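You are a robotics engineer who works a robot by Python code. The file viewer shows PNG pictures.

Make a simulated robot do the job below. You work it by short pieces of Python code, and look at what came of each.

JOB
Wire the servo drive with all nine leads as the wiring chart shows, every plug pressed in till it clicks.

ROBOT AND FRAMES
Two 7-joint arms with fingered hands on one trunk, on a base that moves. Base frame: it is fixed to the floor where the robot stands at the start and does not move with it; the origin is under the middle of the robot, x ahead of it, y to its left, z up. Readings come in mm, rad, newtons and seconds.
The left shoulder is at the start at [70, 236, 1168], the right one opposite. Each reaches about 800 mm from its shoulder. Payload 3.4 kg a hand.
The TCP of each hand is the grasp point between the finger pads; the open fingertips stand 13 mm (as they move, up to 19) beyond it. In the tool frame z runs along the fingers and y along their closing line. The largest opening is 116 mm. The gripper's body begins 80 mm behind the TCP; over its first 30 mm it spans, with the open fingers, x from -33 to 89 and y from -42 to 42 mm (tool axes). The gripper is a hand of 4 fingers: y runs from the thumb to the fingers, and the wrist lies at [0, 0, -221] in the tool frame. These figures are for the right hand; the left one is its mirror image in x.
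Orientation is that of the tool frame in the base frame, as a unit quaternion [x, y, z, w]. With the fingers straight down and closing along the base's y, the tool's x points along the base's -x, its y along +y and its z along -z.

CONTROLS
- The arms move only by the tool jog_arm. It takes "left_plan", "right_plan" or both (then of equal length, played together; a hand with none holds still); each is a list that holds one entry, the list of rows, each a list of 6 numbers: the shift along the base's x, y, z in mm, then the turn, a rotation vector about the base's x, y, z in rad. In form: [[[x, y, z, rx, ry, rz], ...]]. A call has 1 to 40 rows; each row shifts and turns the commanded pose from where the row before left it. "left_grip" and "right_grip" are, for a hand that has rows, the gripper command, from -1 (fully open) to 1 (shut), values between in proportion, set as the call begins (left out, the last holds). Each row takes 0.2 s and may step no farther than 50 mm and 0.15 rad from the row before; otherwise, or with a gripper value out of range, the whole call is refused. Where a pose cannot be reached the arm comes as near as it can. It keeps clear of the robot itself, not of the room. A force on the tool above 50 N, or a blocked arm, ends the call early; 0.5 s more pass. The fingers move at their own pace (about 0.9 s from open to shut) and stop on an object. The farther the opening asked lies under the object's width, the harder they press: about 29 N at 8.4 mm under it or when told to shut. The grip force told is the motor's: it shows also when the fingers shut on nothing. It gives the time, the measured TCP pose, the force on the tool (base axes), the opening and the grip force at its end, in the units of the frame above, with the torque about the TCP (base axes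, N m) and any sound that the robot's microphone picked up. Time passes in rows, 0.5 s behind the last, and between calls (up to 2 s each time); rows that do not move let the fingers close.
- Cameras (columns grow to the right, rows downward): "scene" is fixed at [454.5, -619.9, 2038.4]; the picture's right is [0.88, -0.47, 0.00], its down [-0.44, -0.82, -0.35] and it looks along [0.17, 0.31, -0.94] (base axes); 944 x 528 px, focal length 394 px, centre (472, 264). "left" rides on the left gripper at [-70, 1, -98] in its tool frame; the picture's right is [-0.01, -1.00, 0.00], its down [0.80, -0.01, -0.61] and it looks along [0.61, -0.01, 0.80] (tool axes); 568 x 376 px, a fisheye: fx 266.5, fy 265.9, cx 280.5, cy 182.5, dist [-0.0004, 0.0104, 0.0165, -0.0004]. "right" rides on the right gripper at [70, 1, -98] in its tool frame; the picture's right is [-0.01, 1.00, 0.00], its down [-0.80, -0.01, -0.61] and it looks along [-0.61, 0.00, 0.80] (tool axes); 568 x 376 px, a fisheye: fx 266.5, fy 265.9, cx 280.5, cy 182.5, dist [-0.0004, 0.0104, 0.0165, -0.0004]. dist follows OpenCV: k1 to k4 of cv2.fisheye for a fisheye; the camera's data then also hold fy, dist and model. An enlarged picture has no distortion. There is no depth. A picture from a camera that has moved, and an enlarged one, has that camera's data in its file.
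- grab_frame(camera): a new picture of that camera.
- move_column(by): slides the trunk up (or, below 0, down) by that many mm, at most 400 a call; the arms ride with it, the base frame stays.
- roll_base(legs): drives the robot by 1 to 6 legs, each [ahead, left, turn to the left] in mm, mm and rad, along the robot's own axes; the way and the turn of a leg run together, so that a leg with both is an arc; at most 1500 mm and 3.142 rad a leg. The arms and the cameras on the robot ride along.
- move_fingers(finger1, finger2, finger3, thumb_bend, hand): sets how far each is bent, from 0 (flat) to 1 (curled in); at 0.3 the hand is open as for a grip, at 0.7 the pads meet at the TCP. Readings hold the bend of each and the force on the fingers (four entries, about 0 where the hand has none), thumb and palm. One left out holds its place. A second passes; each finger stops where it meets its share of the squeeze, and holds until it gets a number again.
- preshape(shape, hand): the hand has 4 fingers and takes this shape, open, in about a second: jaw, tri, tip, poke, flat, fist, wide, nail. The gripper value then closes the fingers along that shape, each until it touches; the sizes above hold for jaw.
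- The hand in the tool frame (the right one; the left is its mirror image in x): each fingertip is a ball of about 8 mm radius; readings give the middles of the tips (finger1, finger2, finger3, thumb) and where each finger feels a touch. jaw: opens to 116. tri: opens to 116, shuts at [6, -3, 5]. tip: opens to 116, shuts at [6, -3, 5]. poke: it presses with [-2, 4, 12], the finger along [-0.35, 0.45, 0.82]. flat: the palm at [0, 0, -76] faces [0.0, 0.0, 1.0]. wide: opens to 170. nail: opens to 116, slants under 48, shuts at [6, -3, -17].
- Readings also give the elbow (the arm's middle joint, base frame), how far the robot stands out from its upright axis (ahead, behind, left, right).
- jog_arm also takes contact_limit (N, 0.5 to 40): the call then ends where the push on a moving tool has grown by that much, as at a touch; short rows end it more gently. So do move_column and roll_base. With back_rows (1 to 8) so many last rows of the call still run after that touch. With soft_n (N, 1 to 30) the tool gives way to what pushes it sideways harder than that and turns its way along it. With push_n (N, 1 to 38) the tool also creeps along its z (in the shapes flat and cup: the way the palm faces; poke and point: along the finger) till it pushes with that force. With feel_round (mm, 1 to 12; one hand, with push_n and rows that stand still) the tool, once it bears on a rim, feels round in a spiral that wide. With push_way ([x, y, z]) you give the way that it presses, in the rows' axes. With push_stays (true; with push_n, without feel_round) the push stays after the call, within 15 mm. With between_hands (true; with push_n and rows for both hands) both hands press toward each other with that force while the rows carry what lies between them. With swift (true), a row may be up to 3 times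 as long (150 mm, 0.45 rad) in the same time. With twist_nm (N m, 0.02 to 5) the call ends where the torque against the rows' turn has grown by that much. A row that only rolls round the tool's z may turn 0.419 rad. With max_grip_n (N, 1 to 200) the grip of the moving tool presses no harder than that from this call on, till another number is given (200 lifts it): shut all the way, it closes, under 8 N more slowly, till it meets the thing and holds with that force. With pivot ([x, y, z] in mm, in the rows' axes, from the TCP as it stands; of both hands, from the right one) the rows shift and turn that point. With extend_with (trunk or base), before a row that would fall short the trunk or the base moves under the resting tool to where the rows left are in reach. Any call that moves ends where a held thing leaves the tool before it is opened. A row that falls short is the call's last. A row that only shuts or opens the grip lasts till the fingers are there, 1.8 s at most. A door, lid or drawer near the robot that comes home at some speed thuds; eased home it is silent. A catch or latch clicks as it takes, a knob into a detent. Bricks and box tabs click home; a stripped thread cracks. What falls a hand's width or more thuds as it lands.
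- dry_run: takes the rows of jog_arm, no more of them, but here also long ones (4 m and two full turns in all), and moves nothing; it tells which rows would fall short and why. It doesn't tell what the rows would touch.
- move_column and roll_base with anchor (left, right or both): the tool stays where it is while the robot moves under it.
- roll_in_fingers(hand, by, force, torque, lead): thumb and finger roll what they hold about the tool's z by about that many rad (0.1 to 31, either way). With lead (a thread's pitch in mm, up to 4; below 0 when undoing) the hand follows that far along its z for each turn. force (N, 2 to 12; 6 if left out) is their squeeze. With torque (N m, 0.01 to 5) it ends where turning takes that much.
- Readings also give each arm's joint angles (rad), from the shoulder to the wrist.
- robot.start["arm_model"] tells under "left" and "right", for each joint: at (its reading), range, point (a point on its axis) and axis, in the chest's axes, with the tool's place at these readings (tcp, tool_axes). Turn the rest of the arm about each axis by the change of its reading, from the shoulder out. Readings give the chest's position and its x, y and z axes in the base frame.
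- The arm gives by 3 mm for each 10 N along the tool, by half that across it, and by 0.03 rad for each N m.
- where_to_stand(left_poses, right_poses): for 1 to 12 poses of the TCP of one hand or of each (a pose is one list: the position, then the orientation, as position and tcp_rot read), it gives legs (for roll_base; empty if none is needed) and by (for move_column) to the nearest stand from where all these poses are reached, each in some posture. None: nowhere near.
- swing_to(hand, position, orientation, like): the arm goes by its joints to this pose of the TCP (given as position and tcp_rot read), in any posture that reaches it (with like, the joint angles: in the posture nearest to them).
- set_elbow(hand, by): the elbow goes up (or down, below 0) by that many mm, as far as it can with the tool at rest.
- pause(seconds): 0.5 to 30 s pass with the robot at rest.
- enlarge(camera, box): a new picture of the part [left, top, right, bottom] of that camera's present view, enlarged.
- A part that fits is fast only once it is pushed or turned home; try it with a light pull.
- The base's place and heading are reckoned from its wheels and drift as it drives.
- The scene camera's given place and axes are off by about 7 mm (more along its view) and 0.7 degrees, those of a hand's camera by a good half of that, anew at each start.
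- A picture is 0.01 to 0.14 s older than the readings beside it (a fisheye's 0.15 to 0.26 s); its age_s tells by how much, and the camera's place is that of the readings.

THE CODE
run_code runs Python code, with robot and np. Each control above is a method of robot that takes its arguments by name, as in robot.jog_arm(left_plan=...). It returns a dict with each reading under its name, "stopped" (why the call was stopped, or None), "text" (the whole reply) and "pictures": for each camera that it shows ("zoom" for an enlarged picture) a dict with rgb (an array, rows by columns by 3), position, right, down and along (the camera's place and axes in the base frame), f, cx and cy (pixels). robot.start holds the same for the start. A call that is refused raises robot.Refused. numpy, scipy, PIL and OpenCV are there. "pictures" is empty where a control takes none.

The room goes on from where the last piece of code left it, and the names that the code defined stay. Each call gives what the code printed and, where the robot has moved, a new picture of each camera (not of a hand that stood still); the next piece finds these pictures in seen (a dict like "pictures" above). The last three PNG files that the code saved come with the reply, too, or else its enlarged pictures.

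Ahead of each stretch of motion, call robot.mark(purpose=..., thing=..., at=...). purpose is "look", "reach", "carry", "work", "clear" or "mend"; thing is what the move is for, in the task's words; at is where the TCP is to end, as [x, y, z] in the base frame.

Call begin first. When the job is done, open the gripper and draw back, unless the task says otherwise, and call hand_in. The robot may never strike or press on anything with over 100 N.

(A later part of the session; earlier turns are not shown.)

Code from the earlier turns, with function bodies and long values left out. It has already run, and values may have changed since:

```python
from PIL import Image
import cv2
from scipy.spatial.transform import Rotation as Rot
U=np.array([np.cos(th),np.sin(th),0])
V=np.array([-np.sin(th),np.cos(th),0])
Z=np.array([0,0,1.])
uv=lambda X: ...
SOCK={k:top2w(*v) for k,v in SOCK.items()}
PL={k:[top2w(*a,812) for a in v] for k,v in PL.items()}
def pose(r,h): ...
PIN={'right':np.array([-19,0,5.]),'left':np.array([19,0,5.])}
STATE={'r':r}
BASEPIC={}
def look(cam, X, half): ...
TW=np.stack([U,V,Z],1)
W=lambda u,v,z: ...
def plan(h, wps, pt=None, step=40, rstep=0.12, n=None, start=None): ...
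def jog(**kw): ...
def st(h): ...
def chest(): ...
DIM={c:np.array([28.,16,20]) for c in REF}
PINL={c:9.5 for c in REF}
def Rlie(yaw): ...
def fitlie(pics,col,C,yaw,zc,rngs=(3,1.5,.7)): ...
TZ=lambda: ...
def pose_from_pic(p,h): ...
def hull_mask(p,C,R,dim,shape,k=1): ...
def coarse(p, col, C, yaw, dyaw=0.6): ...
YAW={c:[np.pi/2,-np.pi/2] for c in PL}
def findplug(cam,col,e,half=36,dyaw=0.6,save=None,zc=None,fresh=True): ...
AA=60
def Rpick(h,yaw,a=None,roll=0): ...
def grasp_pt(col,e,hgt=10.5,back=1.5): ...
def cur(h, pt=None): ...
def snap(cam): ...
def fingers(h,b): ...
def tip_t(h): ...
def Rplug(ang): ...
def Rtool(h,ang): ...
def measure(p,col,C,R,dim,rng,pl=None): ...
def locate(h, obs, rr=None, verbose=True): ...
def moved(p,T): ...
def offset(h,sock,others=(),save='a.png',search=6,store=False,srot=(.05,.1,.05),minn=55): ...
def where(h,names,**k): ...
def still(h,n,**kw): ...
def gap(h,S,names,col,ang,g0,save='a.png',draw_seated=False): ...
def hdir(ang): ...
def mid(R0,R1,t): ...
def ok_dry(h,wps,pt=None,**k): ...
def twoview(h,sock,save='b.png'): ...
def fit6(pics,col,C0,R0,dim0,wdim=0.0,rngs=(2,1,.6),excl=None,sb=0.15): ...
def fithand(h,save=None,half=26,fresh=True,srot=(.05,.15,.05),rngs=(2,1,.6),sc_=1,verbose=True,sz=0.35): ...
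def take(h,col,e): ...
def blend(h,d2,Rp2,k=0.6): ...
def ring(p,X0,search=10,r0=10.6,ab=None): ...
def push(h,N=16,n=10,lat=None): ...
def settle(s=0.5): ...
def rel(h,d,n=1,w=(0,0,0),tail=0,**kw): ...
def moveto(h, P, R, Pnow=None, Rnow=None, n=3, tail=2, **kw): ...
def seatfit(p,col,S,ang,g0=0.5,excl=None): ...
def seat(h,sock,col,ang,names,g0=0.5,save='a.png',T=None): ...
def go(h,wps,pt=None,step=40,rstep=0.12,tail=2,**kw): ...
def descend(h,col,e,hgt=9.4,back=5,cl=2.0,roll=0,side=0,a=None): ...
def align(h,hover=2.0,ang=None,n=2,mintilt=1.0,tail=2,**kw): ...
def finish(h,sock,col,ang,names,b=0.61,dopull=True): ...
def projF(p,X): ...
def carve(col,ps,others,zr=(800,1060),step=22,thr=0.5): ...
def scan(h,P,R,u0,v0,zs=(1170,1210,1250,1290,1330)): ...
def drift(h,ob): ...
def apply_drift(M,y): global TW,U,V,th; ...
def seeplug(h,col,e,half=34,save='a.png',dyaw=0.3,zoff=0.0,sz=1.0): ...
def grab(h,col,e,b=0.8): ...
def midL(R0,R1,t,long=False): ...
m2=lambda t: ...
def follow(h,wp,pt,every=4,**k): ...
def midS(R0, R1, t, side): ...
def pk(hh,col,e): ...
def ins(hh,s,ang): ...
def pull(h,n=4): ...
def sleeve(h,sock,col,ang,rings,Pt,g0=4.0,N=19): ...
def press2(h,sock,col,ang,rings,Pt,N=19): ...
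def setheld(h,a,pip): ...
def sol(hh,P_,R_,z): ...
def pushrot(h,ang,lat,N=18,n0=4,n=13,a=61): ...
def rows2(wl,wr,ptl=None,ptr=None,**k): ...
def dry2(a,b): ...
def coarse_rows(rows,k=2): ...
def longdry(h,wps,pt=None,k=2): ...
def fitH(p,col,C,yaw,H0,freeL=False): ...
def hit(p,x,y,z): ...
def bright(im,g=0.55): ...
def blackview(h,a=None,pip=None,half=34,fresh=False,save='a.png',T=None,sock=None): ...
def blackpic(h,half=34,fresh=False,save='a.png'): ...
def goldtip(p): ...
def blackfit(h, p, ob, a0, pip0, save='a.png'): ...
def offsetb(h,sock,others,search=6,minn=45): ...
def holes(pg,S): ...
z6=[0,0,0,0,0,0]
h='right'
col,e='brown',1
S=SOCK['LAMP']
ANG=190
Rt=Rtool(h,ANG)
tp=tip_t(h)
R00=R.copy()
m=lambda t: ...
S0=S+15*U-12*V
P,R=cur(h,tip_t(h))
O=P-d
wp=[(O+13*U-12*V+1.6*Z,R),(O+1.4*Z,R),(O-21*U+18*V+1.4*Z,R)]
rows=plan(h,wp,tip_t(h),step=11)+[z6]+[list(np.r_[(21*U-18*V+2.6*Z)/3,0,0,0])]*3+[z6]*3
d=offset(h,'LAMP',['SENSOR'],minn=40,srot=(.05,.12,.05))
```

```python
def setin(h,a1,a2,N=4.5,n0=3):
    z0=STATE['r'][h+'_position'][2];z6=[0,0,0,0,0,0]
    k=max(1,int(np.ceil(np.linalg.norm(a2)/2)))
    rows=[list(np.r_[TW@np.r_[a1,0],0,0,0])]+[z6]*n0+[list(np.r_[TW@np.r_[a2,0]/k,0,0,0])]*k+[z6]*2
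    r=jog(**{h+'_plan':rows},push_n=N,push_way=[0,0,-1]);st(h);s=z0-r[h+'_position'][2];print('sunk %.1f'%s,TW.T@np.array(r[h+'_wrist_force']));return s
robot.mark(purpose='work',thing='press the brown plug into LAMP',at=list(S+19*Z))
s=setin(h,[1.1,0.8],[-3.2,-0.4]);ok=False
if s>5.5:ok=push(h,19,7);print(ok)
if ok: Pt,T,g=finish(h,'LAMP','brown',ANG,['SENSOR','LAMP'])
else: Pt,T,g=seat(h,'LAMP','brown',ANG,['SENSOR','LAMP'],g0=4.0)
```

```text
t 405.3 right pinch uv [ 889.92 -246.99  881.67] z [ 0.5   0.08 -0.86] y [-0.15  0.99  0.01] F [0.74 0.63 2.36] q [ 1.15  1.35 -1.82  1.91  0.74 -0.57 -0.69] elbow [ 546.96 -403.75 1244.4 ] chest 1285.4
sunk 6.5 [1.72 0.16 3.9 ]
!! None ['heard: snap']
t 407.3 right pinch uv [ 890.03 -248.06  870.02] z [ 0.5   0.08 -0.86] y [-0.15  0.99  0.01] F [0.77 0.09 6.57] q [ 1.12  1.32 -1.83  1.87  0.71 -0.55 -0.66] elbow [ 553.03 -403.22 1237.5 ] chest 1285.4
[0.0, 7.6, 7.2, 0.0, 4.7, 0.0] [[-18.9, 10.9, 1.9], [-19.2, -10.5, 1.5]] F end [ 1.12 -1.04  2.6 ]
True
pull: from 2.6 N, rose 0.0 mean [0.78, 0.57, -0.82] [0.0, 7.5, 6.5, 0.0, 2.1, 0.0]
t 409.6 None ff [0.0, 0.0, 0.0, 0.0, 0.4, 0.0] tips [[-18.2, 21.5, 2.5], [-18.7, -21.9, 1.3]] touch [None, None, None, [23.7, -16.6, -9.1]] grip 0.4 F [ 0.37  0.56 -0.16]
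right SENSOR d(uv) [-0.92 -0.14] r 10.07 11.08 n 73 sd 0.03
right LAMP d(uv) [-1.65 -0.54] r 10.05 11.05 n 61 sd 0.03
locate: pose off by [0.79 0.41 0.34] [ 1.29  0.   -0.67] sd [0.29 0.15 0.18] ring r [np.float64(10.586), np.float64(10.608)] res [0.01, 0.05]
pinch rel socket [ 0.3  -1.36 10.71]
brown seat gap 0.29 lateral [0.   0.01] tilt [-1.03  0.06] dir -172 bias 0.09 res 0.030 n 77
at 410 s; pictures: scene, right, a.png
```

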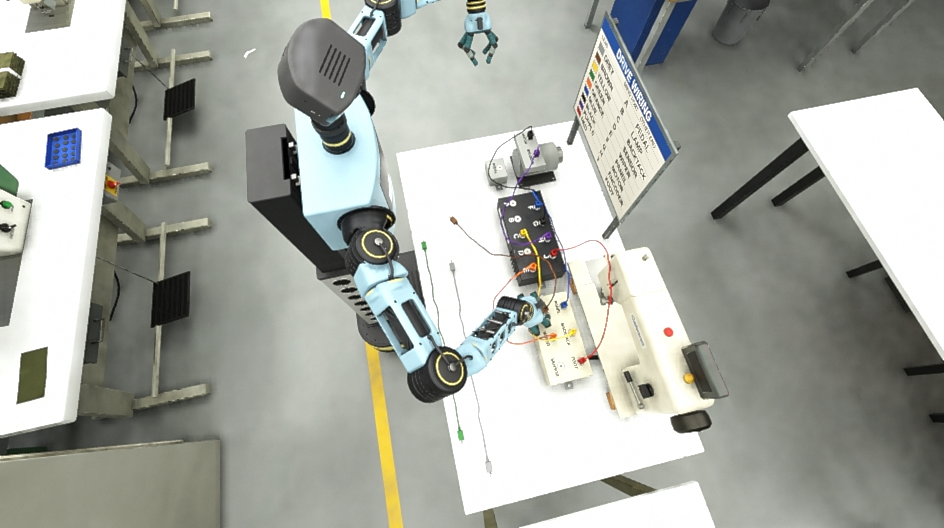

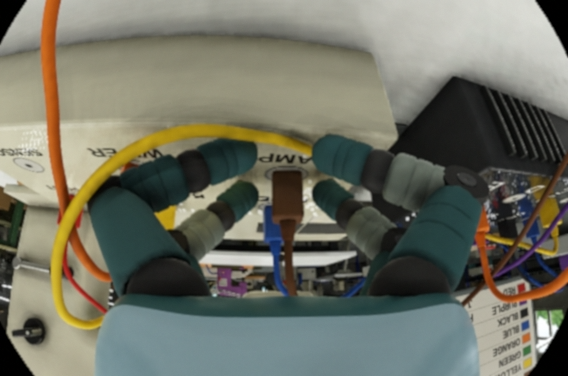

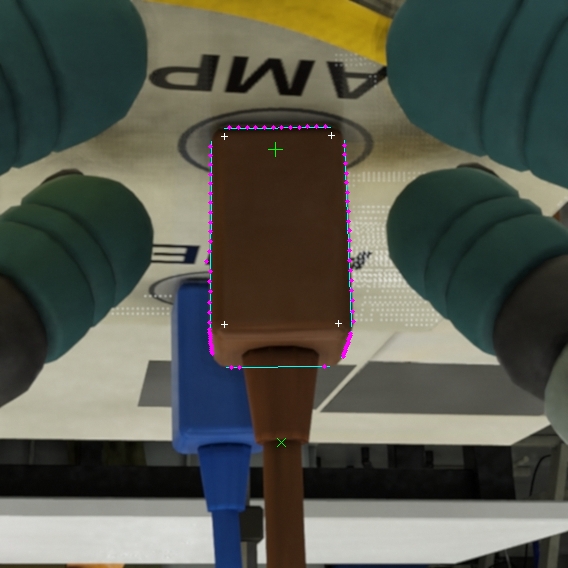

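```python
col,e='brown',0;PL[col][e]=W(681,135,806.85);YAW[col][e]=np.radians(122)
findplug('scene',col,e,half=50,save='b.png')
G=grasp_pt(col,e,9,7);Rg=Rpick(h,YAW[col][e]);P,R=cur(h);hx=Rlie(YAW[col][e])[:,0]
wp=[(P+38*Z-4*U,R),(P+95*Z+18*V-25*U,R),(W(820,-130,1030),mid(R,Rg,0.25)),(W(740,50,985),mid(R,Rg,0.7)),(G+75*Z-10*hx,Rg),(G+26*Z,Rg)]
if ok_dry(h,wp+[(G,Rg)]):
    robot.mark(purpose='reach',thing='brown lead, left plug',at=list(G))
    r=go(h,wp,tail=3);st(h)
    q,p=seeplug(h,col,e,half=40)
    snap('scene');z,p2=look('scene',W(860,-100,880),260);Image.fromarray(p2['rgb']).save('c.png')
```

```text
brown L scene uv [687.94 138.38 806.85] yaw 119.8 score 0.84 res 0.04 n 79
22 rows: every row is in reach
t 414.7 right pinch uv [692.5  135.22 834.58] z [-0.43  0.75 -0.51] y [ 0.87  0.49 -0.  ] F [ 0.23  0.   -0.83] q [ 0.77  0.54 -1.57  1.5   2.09 -0.86 -0.13] elbow [ 645.29 -257.28 1107.8 ] chest 1286.8
brown L right uv [686.69 140.61 806.85] yaw 120.2 score 0.85 res 0.03 n 69
  fit [686.6  140.75 806.48] yaw 120.1 bias -0.02 res 0.052 n 68 pinch in plug frame [-7.31 -4.42 26.96]
at 415 s; pictures: scene, right, b.png, a.png, c.png
```

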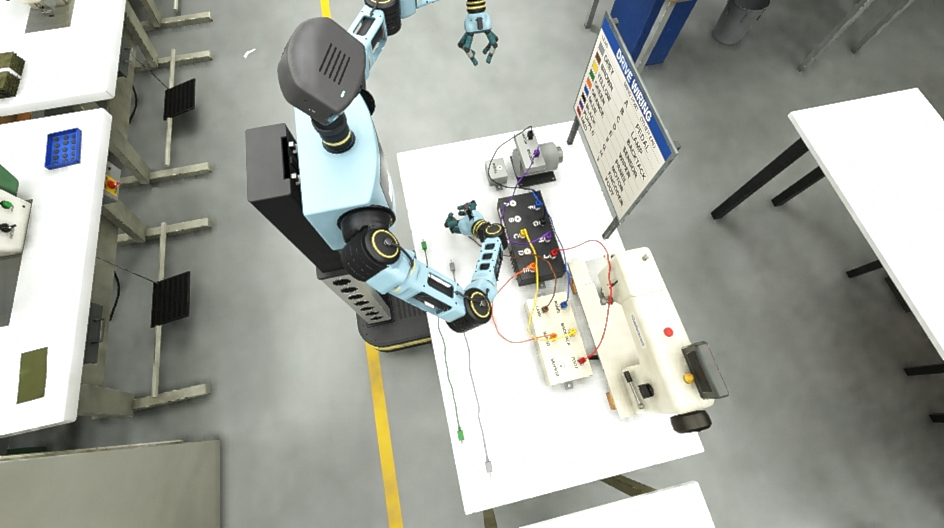

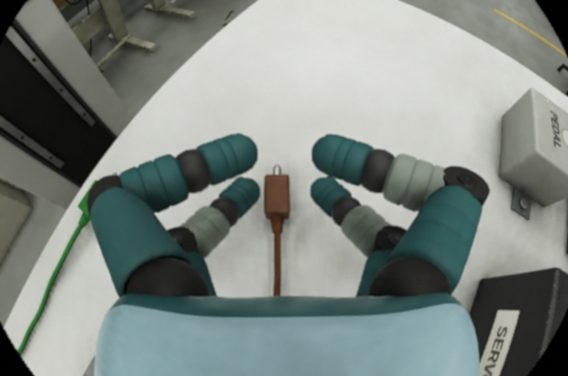

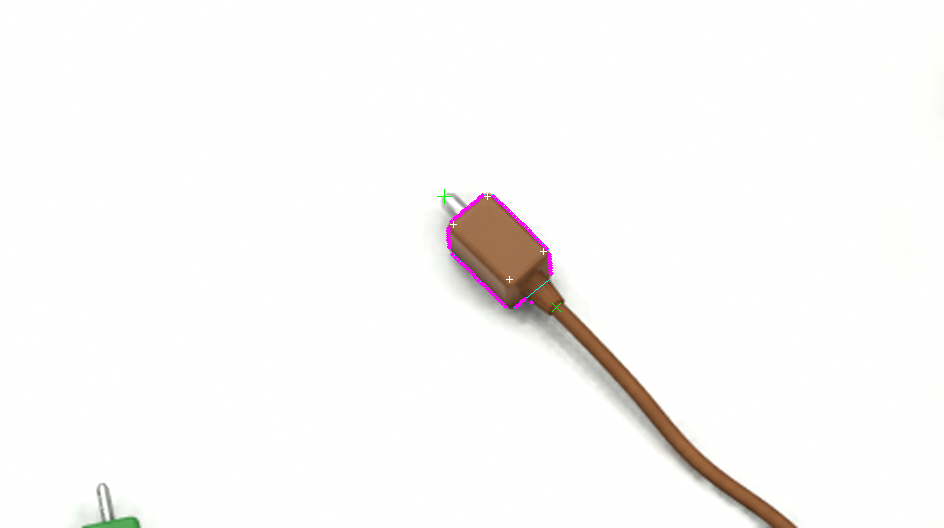

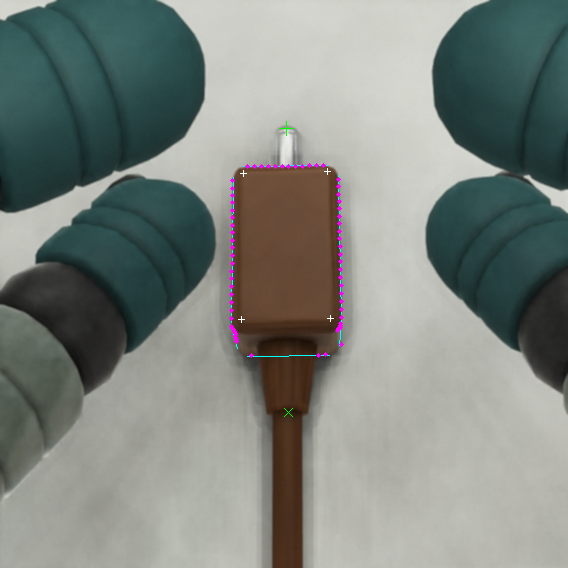

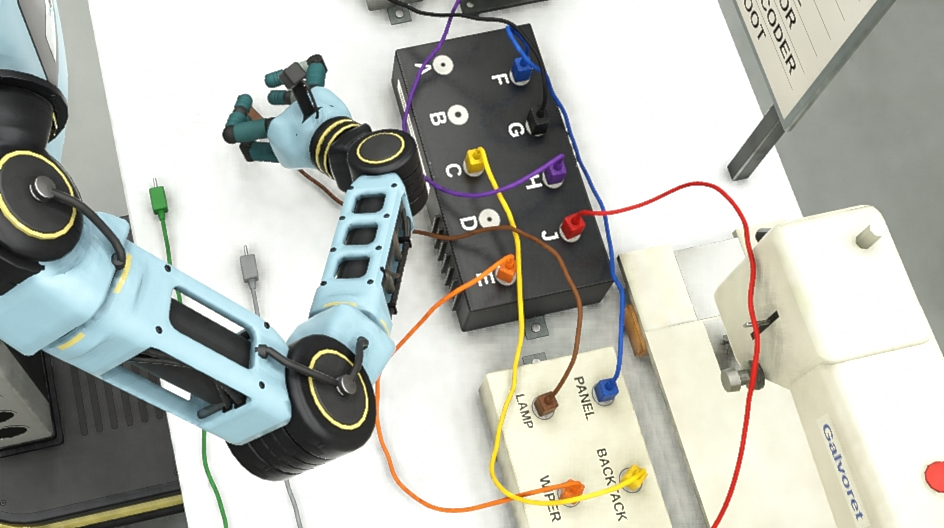

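```python
descend(h,col,e,hgt=10.2,back=6.0)
q,p=seeplug(h,col,e,half=34)
```

```text
t 416.4 right pinch uv [687.48 131.7  810.89] z [-0.43  0.75 -0.51] y [ 0.87  0.49 -0.  ] F [-0.22  0.04  0.3 ] q [ 0.72  0.51 -1.56  1.42  2.09 -0.86 -0.19] elbow [ 639.51 -251.71 1096.2 ] chest 1286.8
[0.1, 0.0, 0.0, 0.0, 0.1, 0.0] None
brown L right uv [684.35 141.17 806.85] yaw 120.0 score 0.85 res 0.07 n 78
  fit [684.32 141.22 806.73] yaw 120.0 bias 0.01 res 0.063 n 78 pinch in plug frame [-7.09  1.77  3.06]
at 416 s; pictures: scene, right, a.png
```

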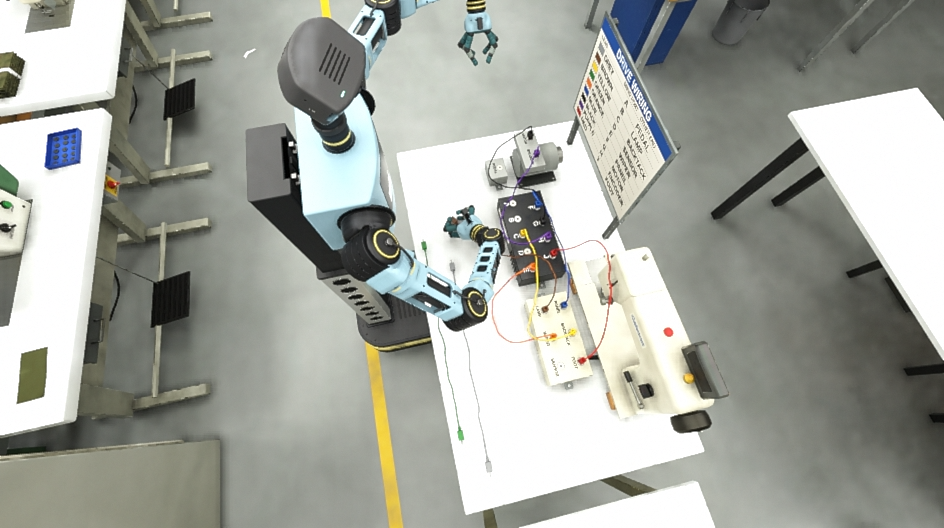

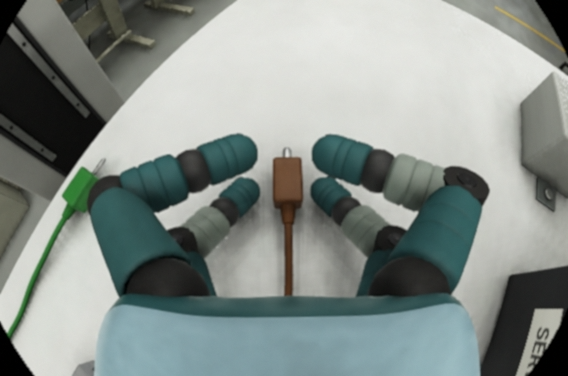

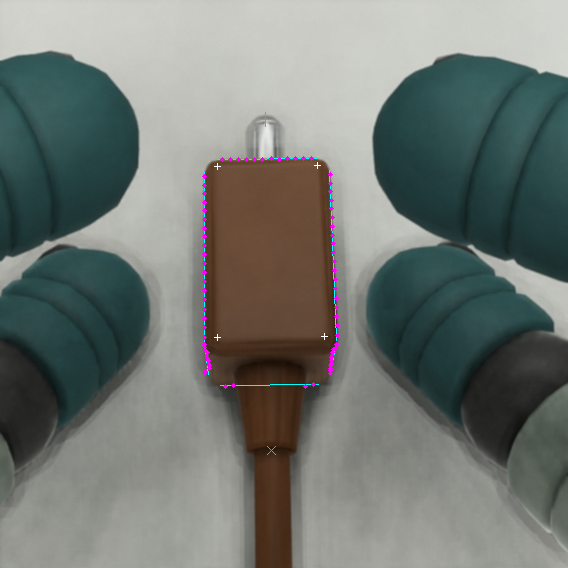

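```python
Rl=Rlie(YAW[col][e]);r=rel(h,Rl@np.array([1.4,-1.6,-1.0]),1,tail=1);print(r['right_finger forces'])
grab(h,col,e)
S=SOCK['B'];ANG=175;Rt=Rtool(h,ANG);tp=tip_t(h);P,R=cur(h,tp);R00=R.copy();m=lambda t:mid(R00,Rt,t)
wp=[(P+45*Z-4*Rl[:,0],m(0.03)),(W(740,160,960),m(0.35)),(W(850,140,1070),m(0.75)),(W(965,105,1085),Rt),(S+115*Z+25*U+8*V,Rt),(S+40*Z,Rt),(S+9*Z,Rt)]
ok_dry(h,wp+[(S-10*Z,Rt)],tp,step=38)
```

```text
[0.0, 0.0, 0.1, 0.1, 0.1, 0.0]
t 417.9 None ff [0.1, 9.0, 8.8, 0.1, 0.0, 0.0] tips [[-19.0, 13.1, 2.9], [-19.4, -13.1, 2.6]] touch [None, [-19.6, 8.5, 3.1], [-19.2, -8.5, 2.8], None] grip 8.7 F [-0.02 -0.13 -0.11]
brown L right uv [685.7  138.54 806.85] yaw 119.9 score 0.86 res 0.09 n 74
  fit [685.89 138.2  807.78] yaw 120.0 bias -0.03 res 0.060 n 72 pinch in plug frame [-3.38  0.35  0.18]
in hand brown shift [ 0.04 -0.06 -0.27] turn deg [-0.54 -0.99 -0.  ] bias 0.01 res 0.022 n 34 | pinch in plug [-5.54  0.43  1.27] a 58.6
24 rows: every row is in reach
at 418 s; pictures: scene, b.png
```

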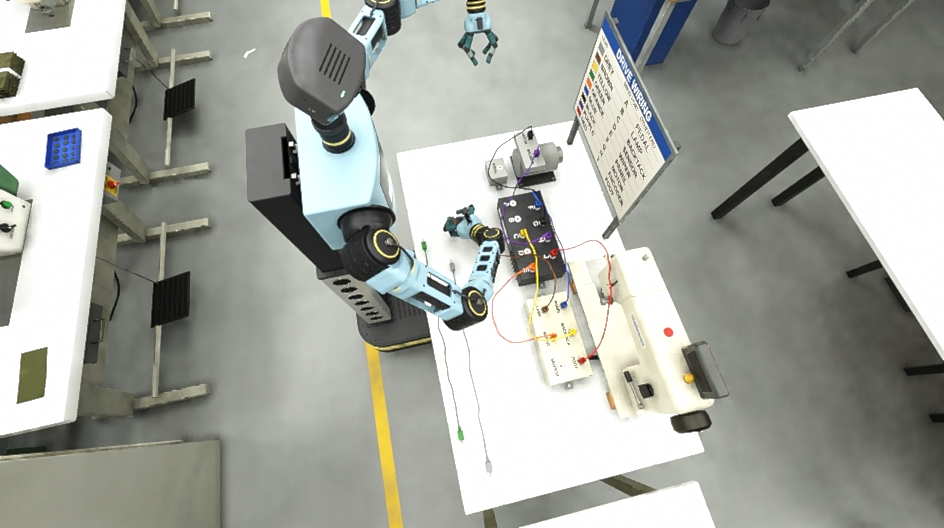

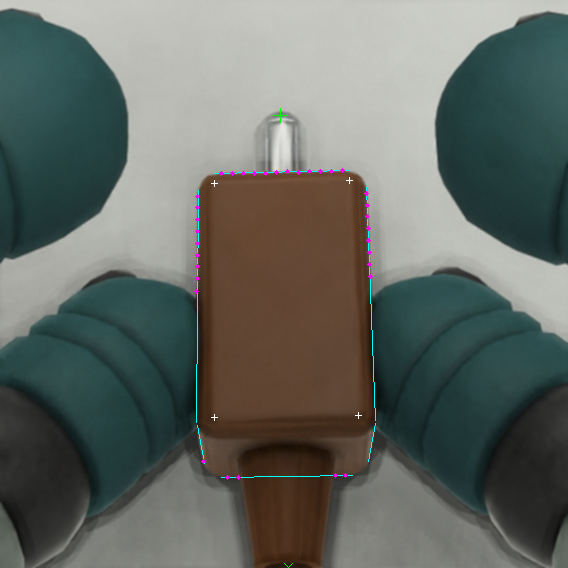

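```python
robot.mark(purpose='carry',thing='brown plug to port B',at=list(S+35*Z))
r=go(h,wp,tp,step=38,tail=3);st(h);print(r['right_fingertips'][1:3])
d=offset(h,'B',['A','D'],minn=40,srot=(.05,.15,.05))
snap('scene');z,p2=look('scene',W(900,-60,900),240);Image.fromarray(p2['rgb']).save('c.png')
```

```text
t 423.4 right pinch uv [891.74  68.43 904.37] z [ 0.52 -0.04 -0.86] y [0.09 1.   0.01] F [-0.27  0.16 -0.45] q [ 1.52  0.21 -2.14  1.77  0.79 -1.17  0.43] elbow [ 745.   -177.95 1253.1 ] chest 1283.4
[[-19.0, 13.1, 2.9], [-19.4, -13.1, 2.6]]
right B d(uv) [-2.27  1.1 ] r 10.03 11.04 n 90 sd 0.02
right A d(uv) [-2.2   0.83] r 10.10 11.11 n 89 sd 0.02
right D d(uv) [-2.18  1.68] r 10.06 11.06 n 71 sd 0.02
locate: pose off by [ 1.64 -1.01  0.37] [-0.36 -0.04 -0.7 ] sd [0.14 0.07 0.09] ring r [np.float64(10.575), np.float64(10.635), np.float64(10.6)] res [0.03, 0.02, 0.01]
in hand brown shift [-0.08 -0.11  0.01] turn deg [ 0.71 -6.51  0.41] bias 0.02 res 0.058 n 31 | pinch in plug [-5.47  0.53  1.25] a 52.0
OFFSET tip-B uv [-0.8  1.3 10.1] tilt deg [-6.67  0.05] plug z dir 174.3
at 423 s; pictures: scene, right, a.png, c.png
```

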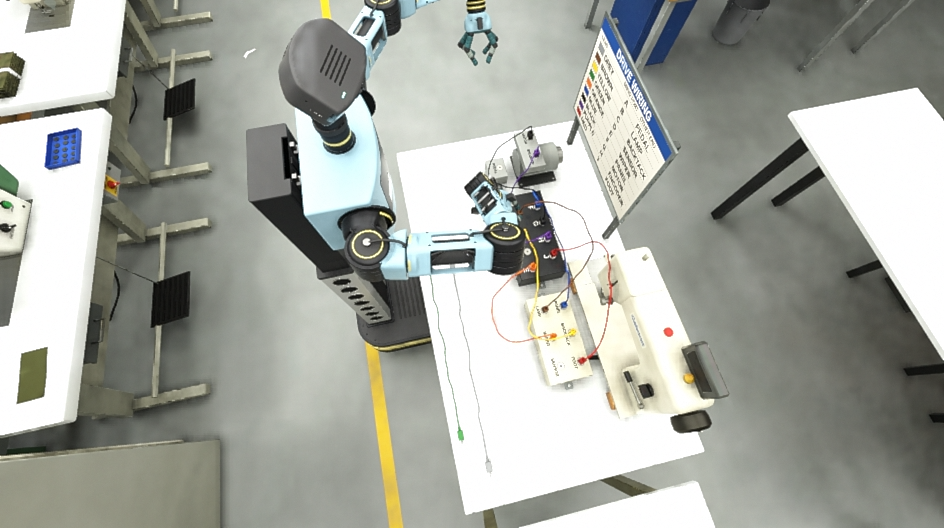

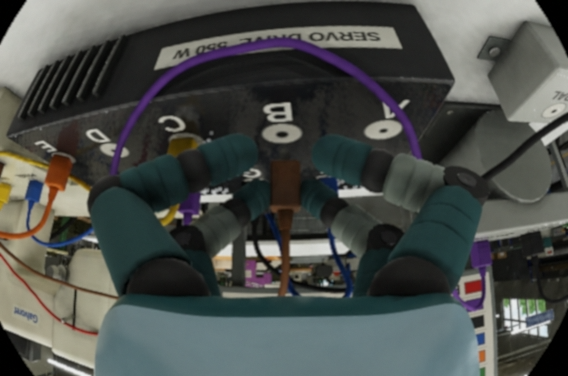

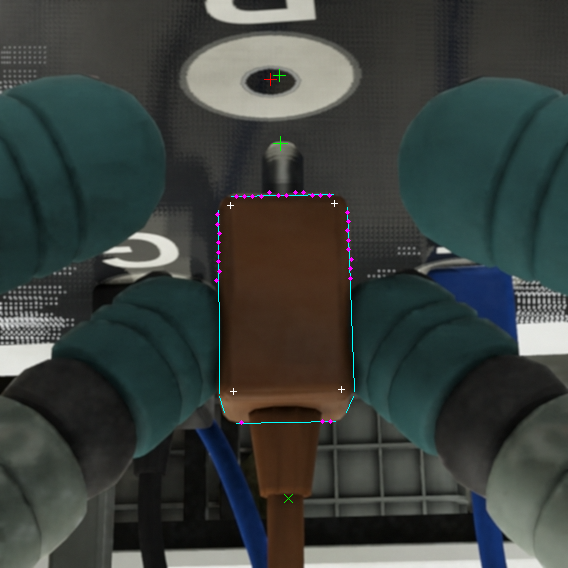

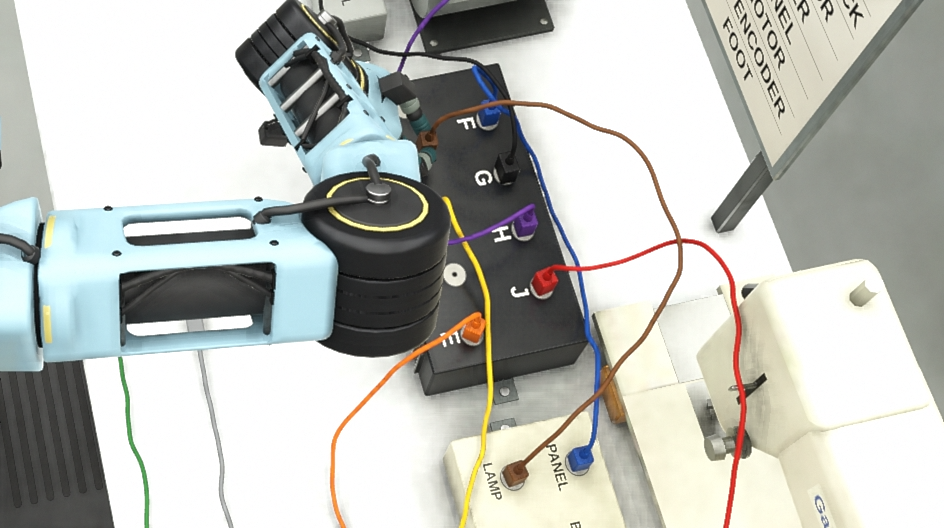

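```python
import inspect
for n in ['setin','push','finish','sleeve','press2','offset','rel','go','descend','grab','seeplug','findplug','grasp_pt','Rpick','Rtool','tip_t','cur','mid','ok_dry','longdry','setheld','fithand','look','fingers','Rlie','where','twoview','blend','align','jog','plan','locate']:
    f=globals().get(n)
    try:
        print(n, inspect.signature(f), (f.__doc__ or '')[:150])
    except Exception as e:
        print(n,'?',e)
print(h,col,ANG)
print({k:np.round(uv(v),1) for k,v in SOCK.items()})
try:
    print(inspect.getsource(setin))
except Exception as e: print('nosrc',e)
```

```text
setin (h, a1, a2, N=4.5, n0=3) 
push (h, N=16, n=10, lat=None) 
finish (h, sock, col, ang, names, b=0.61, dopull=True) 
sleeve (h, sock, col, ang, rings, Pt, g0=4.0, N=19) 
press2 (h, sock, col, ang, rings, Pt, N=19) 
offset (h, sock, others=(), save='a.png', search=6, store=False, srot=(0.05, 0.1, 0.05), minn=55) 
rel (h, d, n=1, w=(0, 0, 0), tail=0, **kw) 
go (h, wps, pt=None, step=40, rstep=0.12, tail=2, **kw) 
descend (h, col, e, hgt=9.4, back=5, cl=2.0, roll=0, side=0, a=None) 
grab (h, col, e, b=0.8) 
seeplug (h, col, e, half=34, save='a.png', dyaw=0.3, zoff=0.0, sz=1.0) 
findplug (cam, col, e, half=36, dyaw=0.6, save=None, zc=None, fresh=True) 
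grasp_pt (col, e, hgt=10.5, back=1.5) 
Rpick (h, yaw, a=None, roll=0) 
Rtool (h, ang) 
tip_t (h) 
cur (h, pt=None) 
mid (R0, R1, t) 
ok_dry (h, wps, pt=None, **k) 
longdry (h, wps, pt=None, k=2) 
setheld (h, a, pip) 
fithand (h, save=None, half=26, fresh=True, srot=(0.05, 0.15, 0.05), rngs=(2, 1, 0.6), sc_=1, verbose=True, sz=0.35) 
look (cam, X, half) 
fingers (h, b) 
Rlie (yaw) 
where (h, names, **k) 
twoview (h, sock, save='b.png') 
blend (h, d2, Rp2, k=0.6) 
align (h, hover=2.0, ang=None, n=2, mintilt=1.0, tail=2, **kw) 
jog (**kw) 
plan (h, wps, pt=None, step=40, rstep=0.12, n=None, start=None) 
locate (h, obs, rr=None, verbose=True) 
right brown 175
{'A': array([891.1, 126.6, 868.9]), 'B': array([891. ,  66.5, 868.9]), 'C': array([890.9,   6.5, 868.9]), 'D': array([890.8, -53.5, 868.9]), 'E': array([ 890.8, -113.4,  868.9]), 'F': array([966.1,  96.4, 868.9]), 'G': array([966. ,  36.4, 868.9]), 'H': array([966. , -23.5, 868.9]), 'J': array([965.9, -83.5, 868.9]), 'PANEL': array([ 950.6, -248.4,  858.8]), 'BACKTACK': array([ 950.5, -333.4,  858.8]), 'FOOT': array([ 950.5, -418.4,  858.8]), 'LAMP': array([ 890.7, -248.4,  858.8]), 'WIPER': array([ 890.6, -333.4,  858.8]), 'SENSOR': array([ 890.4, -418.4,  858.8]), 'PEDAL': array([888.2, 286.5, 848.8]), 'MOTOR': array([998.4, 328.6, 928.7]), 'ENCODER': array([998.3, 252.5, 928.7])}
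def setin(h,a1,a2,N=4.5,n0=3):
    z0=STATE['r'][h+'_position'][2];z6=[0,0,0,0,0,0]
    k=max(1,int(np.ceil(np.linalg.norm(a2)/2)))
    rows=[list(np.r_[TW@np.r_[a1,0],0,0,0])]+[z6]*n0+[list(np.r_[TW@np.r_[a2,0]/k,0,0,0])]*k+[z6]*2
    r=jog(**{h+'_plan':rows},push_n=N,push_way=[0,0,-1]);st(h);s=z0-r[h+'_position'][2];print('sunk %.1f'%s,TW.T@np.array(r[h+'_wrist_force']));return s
at 423 s; pictures: none, as the robot has not moved
```

```python
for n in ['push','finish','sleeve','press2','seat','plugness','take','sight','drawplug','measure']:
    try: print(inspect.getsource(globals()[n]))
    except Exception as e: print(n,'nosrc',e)
print(DIM,PINL)
print({c:[ (np.round(uv(PL[c][e]),1) , round(np.degrees(YAW[c][e]))) for e in PL[c]] if isinstance(PL[c],dict) else None for c in ['green','grey']})
print(PL['green'],AA)
```

```text
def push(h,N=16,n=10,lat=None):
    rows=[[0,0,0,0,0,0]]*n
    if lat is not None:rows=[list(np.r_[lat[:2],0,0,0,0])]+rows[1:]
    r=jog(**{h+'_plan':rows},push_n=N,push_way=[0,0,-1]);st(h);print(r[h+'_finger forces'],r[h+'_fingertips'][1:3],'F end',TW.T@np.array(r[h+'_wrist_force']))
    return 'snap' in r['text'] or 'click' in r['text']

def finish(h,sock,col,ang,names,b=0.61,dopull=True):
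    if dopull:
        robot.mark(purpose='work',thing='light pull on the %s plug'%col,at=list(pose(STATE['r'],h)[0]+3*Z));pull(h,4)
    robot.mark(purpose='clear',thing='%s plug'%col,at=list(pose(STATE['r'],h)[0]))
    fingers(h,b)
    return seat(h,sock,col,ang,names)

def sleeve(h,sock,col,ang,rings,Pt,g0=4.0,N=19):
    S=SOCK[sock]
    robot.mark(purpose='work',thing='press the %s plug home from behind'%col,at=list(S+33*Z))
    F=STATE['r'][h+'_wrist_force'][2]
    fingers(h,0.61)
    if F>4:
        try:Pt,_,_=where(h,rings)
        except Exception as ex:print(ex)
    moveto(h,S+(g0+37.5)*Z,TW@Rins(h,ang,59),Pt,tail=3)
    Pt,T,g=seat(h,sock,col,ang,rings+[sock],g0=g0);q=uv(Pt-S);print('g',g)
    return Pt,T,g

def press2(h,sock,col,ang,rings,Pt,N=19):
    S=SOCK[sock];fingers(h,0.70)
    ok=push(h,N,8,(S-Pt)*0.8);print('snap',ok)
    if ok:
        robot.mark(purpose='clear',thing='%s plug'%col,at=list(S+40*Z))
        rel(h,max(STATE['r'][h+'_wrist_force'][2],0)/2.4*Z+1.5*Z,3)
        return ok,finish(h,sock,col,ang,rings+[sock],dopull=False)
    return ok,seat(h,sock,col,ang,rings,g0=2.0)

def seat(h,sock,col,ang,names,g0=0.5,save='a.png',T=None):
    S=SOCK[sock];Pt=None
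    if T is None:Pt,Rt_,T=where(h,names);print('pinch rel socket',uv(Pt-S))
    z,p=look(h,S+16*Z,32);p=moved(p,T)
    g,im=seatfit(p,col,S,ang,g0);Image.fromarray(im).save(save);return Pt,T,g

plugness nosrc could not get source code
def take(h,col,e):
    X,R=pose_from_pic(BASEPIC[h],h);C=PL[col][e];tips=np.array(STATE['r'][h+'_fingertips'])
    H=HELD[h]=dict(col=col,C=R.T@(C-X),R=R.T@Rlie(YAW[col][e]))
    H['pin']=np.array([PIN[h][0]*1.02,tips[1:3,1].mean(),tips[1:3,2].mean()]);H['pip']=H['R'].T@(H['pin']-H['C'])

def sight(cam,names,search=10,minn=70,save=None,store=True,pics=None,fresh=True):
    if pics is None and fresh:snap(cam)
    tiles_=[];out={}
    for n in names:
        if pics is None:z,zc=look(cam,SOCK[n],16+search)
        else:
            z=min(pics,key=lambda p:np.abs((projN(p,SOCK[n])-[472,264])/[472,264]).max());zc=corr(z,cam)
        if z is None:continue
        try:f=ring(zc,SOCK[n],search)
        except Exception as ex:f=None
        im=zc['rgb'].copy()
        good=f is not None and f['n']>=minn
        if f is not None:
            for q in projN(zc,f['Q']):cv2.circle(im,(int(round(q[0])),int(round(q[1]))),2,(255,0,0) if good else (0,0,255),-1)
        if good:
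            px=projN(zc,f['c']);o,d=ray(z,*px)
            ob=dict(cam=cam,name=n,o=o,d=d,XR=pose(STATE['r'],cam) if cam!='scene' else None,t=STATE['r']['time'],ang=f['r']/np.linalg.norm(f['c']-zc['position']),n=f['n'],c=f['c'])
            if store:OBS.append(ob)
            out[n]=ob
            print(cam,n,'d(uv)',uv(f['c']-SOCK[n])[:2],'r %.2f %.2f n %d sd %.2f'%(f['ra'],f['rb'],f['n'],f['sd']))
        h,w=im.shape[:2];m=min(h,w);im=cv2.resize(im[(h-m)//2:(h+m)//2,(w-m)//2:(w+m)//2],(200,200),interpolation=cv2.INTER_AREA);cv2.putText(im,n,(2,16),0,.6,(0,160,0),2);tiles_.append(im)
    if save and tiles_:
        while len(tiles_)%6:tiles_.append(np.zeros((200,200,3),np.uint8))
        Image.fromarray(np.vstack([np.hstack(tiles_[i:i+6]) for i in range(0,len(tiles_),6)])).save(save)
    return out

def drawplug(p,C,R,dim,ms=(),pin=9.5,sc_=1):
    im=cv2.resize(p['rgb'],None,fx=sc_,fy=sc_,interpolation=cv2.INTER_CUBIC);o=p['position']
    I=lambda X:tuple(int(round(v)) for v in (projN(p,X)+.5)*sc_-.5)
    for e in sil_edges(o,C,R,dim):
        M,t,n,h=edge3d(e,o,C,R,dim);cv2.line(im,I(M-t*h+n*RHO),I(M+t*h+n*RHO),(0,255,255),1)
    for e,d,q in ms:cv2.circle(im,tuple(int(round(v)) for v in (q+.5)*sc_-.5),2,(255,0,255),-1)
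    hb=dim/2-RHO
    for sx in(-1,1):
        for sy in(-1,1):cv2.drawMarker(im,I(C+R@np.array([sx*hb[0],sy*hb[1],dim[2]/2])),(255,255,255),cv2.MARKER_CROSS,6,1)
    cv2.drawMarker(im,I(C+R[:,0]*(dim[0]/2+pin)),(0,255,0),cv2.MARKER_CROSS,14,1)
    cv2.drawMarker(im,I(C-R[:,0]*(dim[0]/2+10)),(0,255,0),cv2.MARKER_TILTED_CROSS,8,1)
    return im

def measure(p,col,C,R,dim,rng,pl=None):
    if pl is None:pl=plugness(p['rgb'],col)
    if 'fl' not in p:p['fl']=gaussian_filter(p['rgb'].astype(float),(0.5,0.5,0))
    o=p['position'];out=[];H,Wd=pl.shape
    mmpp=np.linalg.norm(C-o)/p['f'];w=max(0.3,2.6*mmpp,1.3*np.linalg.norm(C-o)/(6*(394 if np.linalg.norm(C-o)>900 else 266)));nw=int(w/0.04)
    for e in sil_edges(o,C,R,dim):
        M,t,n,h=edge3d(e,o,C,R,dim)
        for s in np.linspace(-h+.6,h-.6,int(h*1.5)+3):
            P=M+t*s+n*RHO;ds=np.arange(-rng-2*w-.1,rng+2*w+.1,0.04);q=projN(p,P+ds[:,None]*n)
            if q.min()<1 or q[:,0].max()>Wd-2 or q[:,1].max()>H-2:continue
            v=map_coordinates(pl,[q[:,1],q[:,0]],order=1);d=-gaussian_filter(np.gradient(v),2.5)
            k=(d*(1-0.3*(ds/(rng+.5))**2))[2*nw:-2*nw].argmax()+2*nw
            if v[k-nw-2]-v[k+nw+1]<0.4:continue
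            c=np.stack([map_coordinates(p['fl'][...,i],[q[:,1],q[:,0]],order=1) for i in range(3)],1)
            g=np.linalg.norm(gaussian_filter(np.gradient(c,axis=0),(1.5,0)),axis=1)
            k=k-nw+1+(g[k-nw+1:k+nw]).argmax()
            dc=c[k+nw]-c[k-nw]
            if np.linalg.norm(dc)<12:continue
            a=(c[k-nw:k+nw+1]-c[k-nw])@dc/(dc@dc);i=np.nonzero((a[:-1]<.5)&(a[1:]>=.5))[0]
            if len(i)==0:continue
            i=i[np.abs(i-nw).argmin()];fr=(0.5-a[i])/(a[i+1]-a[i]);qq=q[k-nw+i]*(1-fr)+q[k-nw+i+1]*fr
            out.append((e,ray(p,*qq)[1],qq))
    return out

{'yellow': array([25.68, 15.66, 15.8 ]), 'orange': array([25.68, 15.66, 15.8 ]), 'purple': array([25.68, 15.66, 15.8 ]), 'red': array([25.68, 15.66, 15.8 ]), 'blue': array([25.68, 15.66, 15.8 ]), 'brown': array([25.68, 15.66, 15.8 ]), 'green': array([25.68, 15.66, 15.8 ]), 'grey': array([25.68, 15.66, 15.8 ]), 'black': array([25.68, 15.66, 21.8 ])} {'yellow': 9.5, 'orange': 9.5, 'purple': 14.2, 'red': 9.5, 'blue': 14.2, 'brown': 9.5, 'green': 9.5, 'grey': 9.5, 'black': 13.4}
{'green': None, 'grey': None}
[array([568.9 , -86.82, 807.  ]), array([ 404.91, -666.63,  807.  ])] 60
at 423 s; pictures: none, as the robot has not moved
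```

```python
S=SOCK['B']
robot.mark(purpose='work',thing='set the brown plug into port B',at=list(S+30*Z))
s=setin(h,[0.5,-1.5],[-3.2,0],n0=5)
z,p=look(h,S+14*Z,34);Image.fromarray(z['rgb']).save('a.png')
```

```text
t 425.6 right pinch uv [888.02  66.47 892.51] z [ 0.52 -0.05 -0.85] y [0.1 1.  0. ] F [0.28 0.35 2.08] q [ 1.49  0.21 -2.15  1.76  0.76 -1.17  0.45] elbow [ 742.46 -176.99 1244.3 ] chest 1283.4
sunk 11.9 [ 0.19 -0.67  2.6 ]
at 426 s; pictures: scene, right, a.png
```

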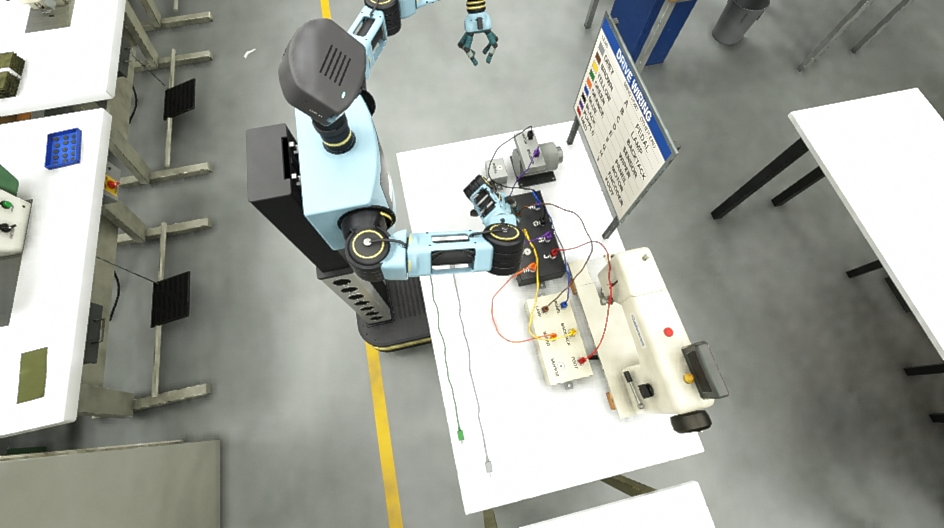

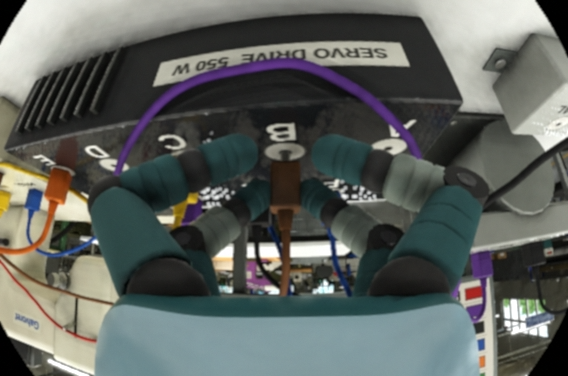

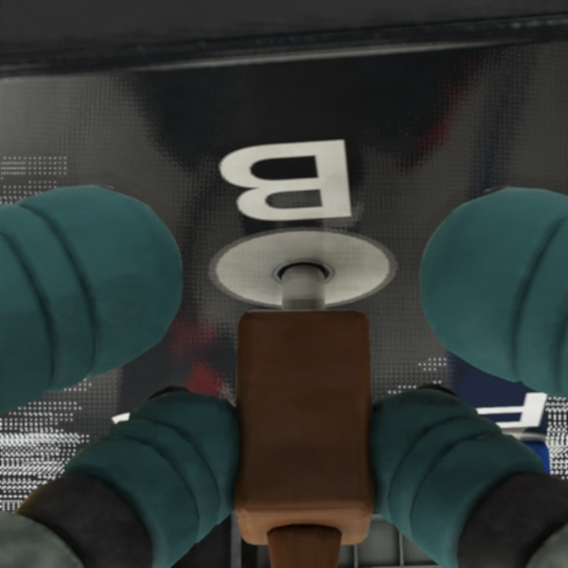

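```python
robot.mark(purpose='work',thing='press the brown plug home in B',at=list(S+22*Z))
ok=push(h,19,8);print('snap',ok)
if ok: finish(h,'B','brown',175,['A','D'])
else:
    z,p=look(h,S+14*Z,34);Image.fromarray(z['rgb']).save('a.png')
```

```text
!! None ['heard: snap']
t 427.5 right pinch uv [887.01  65.16 880.76] z [ 0.52 -0.05 -0.85] y [0.1 1.  0. ] F [0.2  0.08 6.19] q [ 1.46  0.2  -2.17  1.72  0.73 -1.15  0.46] elbow [ 741.09 -174.67 1236.5 ] chest 1282.7
[0.0, 8.5, 7.8, 0.0, 2.3, 0.0] [[-18.9, 10.5, 1.5], [-18.8, -9.5, 1.1]] F end [0.89 0.14 7.1 ]
snap True
pull: from 7.1 N, rose 0.2 mean [1.45, 1.04, 1.4] [0.1, 8.7, 7.1, 0.1, 0.0, 0.0]
t 430.0 None ff [0.1, 0.0, 0.0, 0.0, 0.1, 0.0] tips [[-19.0, 20.8, 3.8], [-18.5, -21.1, 3.9]] touch None grip 0.1 F [0.52 0.36 0.18]
locate: pose off by [0. 0. 0.] [0. 0. 0.] sd [2.5 2.5 2.5] ring r [] res []
pinch rel socket [-2.01 -0.75 10.98]
brown seat gap -0.26 lateral [0.   0.45] tilt [-1.26  0.09] dir 175 bias 0.15 res 0.026 n 77
at 430 s; pictures: scene, right, a.png
```

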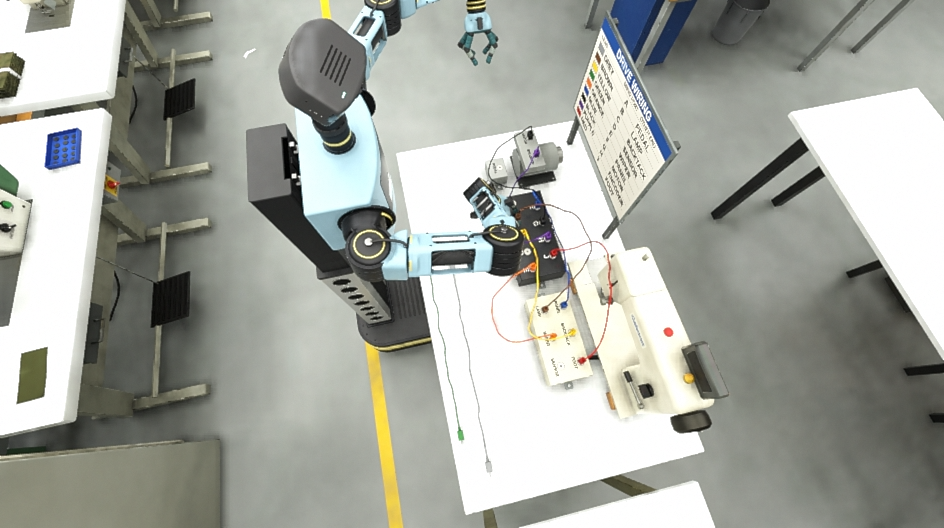

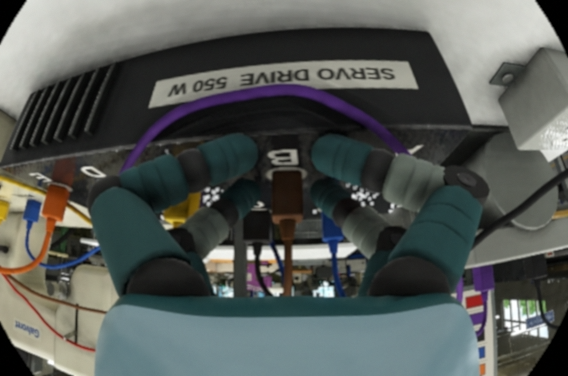

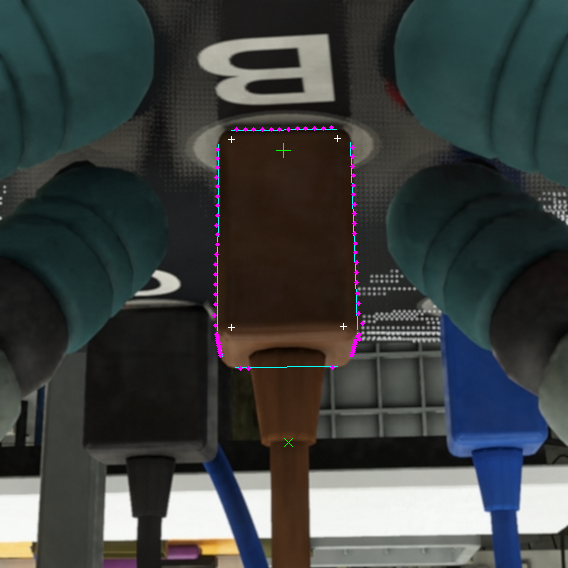

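```python
for c in ['green','grey']:
    print(c,[uv(x) for x in PL[c]],np.degrees(YAW[c]))
snap('scene');snap('left')
ims=[]
for cam,X,hf in [('scene',PL['green'][0],60),('scene',PL['grey'][0],60),('scene',PL['green'][1],45),('scene',PL['grey'][1],45),('left',PL['green'][0],120),('scene',SOCK['D'],70)]:
    z,p=look(cam,X,hf)
    if z is None: ims.append(np.zeros((400,400,3),np.uint8));continue
    im=z['rgb'];hh,ww=im.shape[:2];m=min(hh,ww);ims.append(cv2.resize(im[(hh-m)//2:(hh+m)//2,(ww-m)//2:(ww+m)//2],(400,400),interpolation=cv2.INTER_AREA))
Image.fromarray(np.vstack([np.hstack(ims[:3]),np.hstack(ims[3:])])).save('a.png')
Image.fromarray(BASEPIC['left']['rgb']).save('b.png')
```

```text
green [array([571.53,  67.38, 807.  ]), array([ 567.4 , -535.17,  807.  ])] [ 90. -90.]
grey [array([649.35, -26.74, 807.  ]), array([ 627.28, -631.96,  807.  ])] [ 90. -90.]
at 430 s; pictures: a.png, b.png
```

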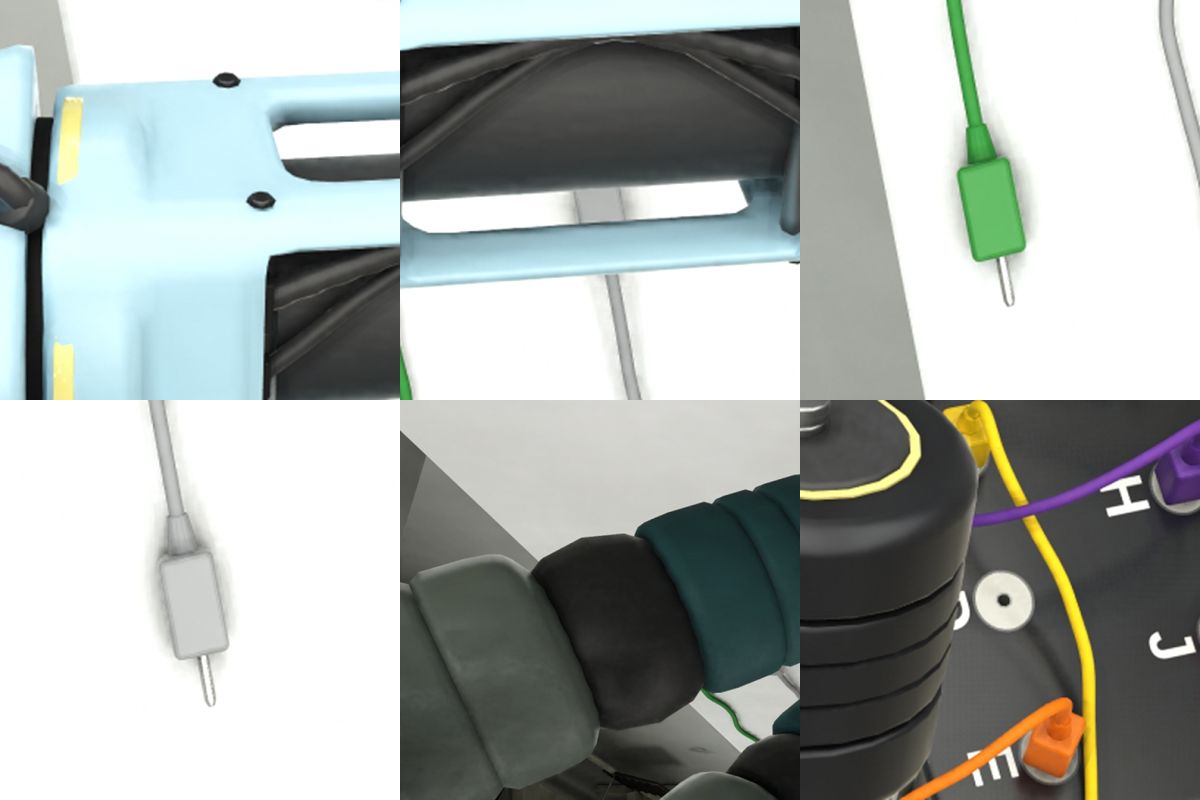

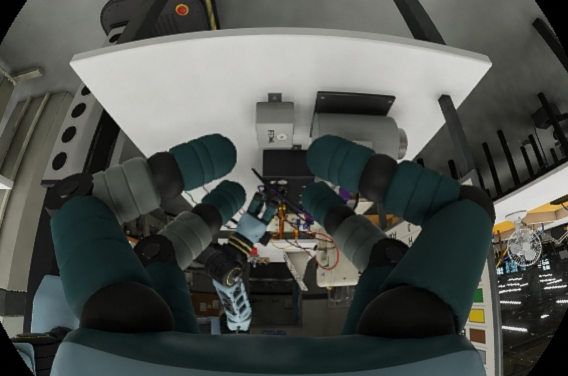

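```python
col='green';e=0;PINL['green']=13.5;PINL['grey']=13.5
PL[col][e]=W(569,67.5,807)
G=grasp_pt(col,e,9,7);Rg=Rpick(h,YAW[col][e]);P,R=cur(h);m=lambda t:mid(R,Rg,t)
wp=[(P+W(-12,0,45),R),(W(800,66,985),m(.15)),(W(680,70,965),m(.65)),(G+80*Z+W(10,0,0),m(.97)),(G+26*Z,Rg)]
print(ok_dry(h,wp+[(G,Rg)]))
def trace(h,wps,pt=None,every=2,**k):
    rows=plan(h,wps,pt,**k);X,R=pose(STATE['r'],h)
    for i,r in enumerate(rows):
        X=X+np.array(r[:3]);R=Rot.from_rotvec(r[3:]).as_matrix()@R
        if i%every==0 or i==len(rows)-1:
            w=uv(X+R@[0,0,-221]);print(i,'pinch',np.round(uv(X+R@PIN[h])),'cam',np.round(uv(X+R@[70,1,-98])),'wrist',np.round(w),'dsh %.0f'%np.linalg.norm(w-[468,-145,1284]))
trace(h,wp)
```

```text
22 rows: every row is in reach
True
0 pinch [885.  66. 898.] cam [756.  79. 939.] wrist [ 752.   78. 1081.] dsh 414
2 pinch [849.  66. 957.] cam [ 724.   84. 1009.] wrist [ 729.   72. 1150.] dsh 365
4 pinch [791.  67. 986.] cam [ 677.   91. 1057.] wrist [ 697.   57. 1192.] dsh 319
6 pinch [758.  68. 984.] cam [ 659.   94. 1073.] wrist [ 691.   38. 1199.] dsh 300
8 pinch [733.  69. 980.] cam [ 650.   93. 1085.] wrist [ 689.   15. 1196.] dsh 286
10 pinch [710.  70. 974.] cam [ 644.   88. 1092.] wrist [ 685.  -11. 1185.] dsh 274
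12 pinch [683.  71. 967.] cam [ 635.   78. 1094.] wrist [ 673.  -38. 1166.] dsh 260
14 pinch [646.  68. 953.] cam [ 615.   62. 1086.] wrist [ 646.  -68. 1135.] dsh 245
16 pinch [604.  64. 925.] cam [ 590.   40. 1058.] wrist [ 608.  -98. 1084.] dsh 248
18 pinch [576.  61. 884.] cam [ 574.   21. 1014.] wrist [ 577. -121. 1019.] dsh 287
20 pinch [568.  61. 835.] cam [569.  17. 964.] wrist [ 567. -125.  964.] dsh 335
at 430 s; pictures: scene
```

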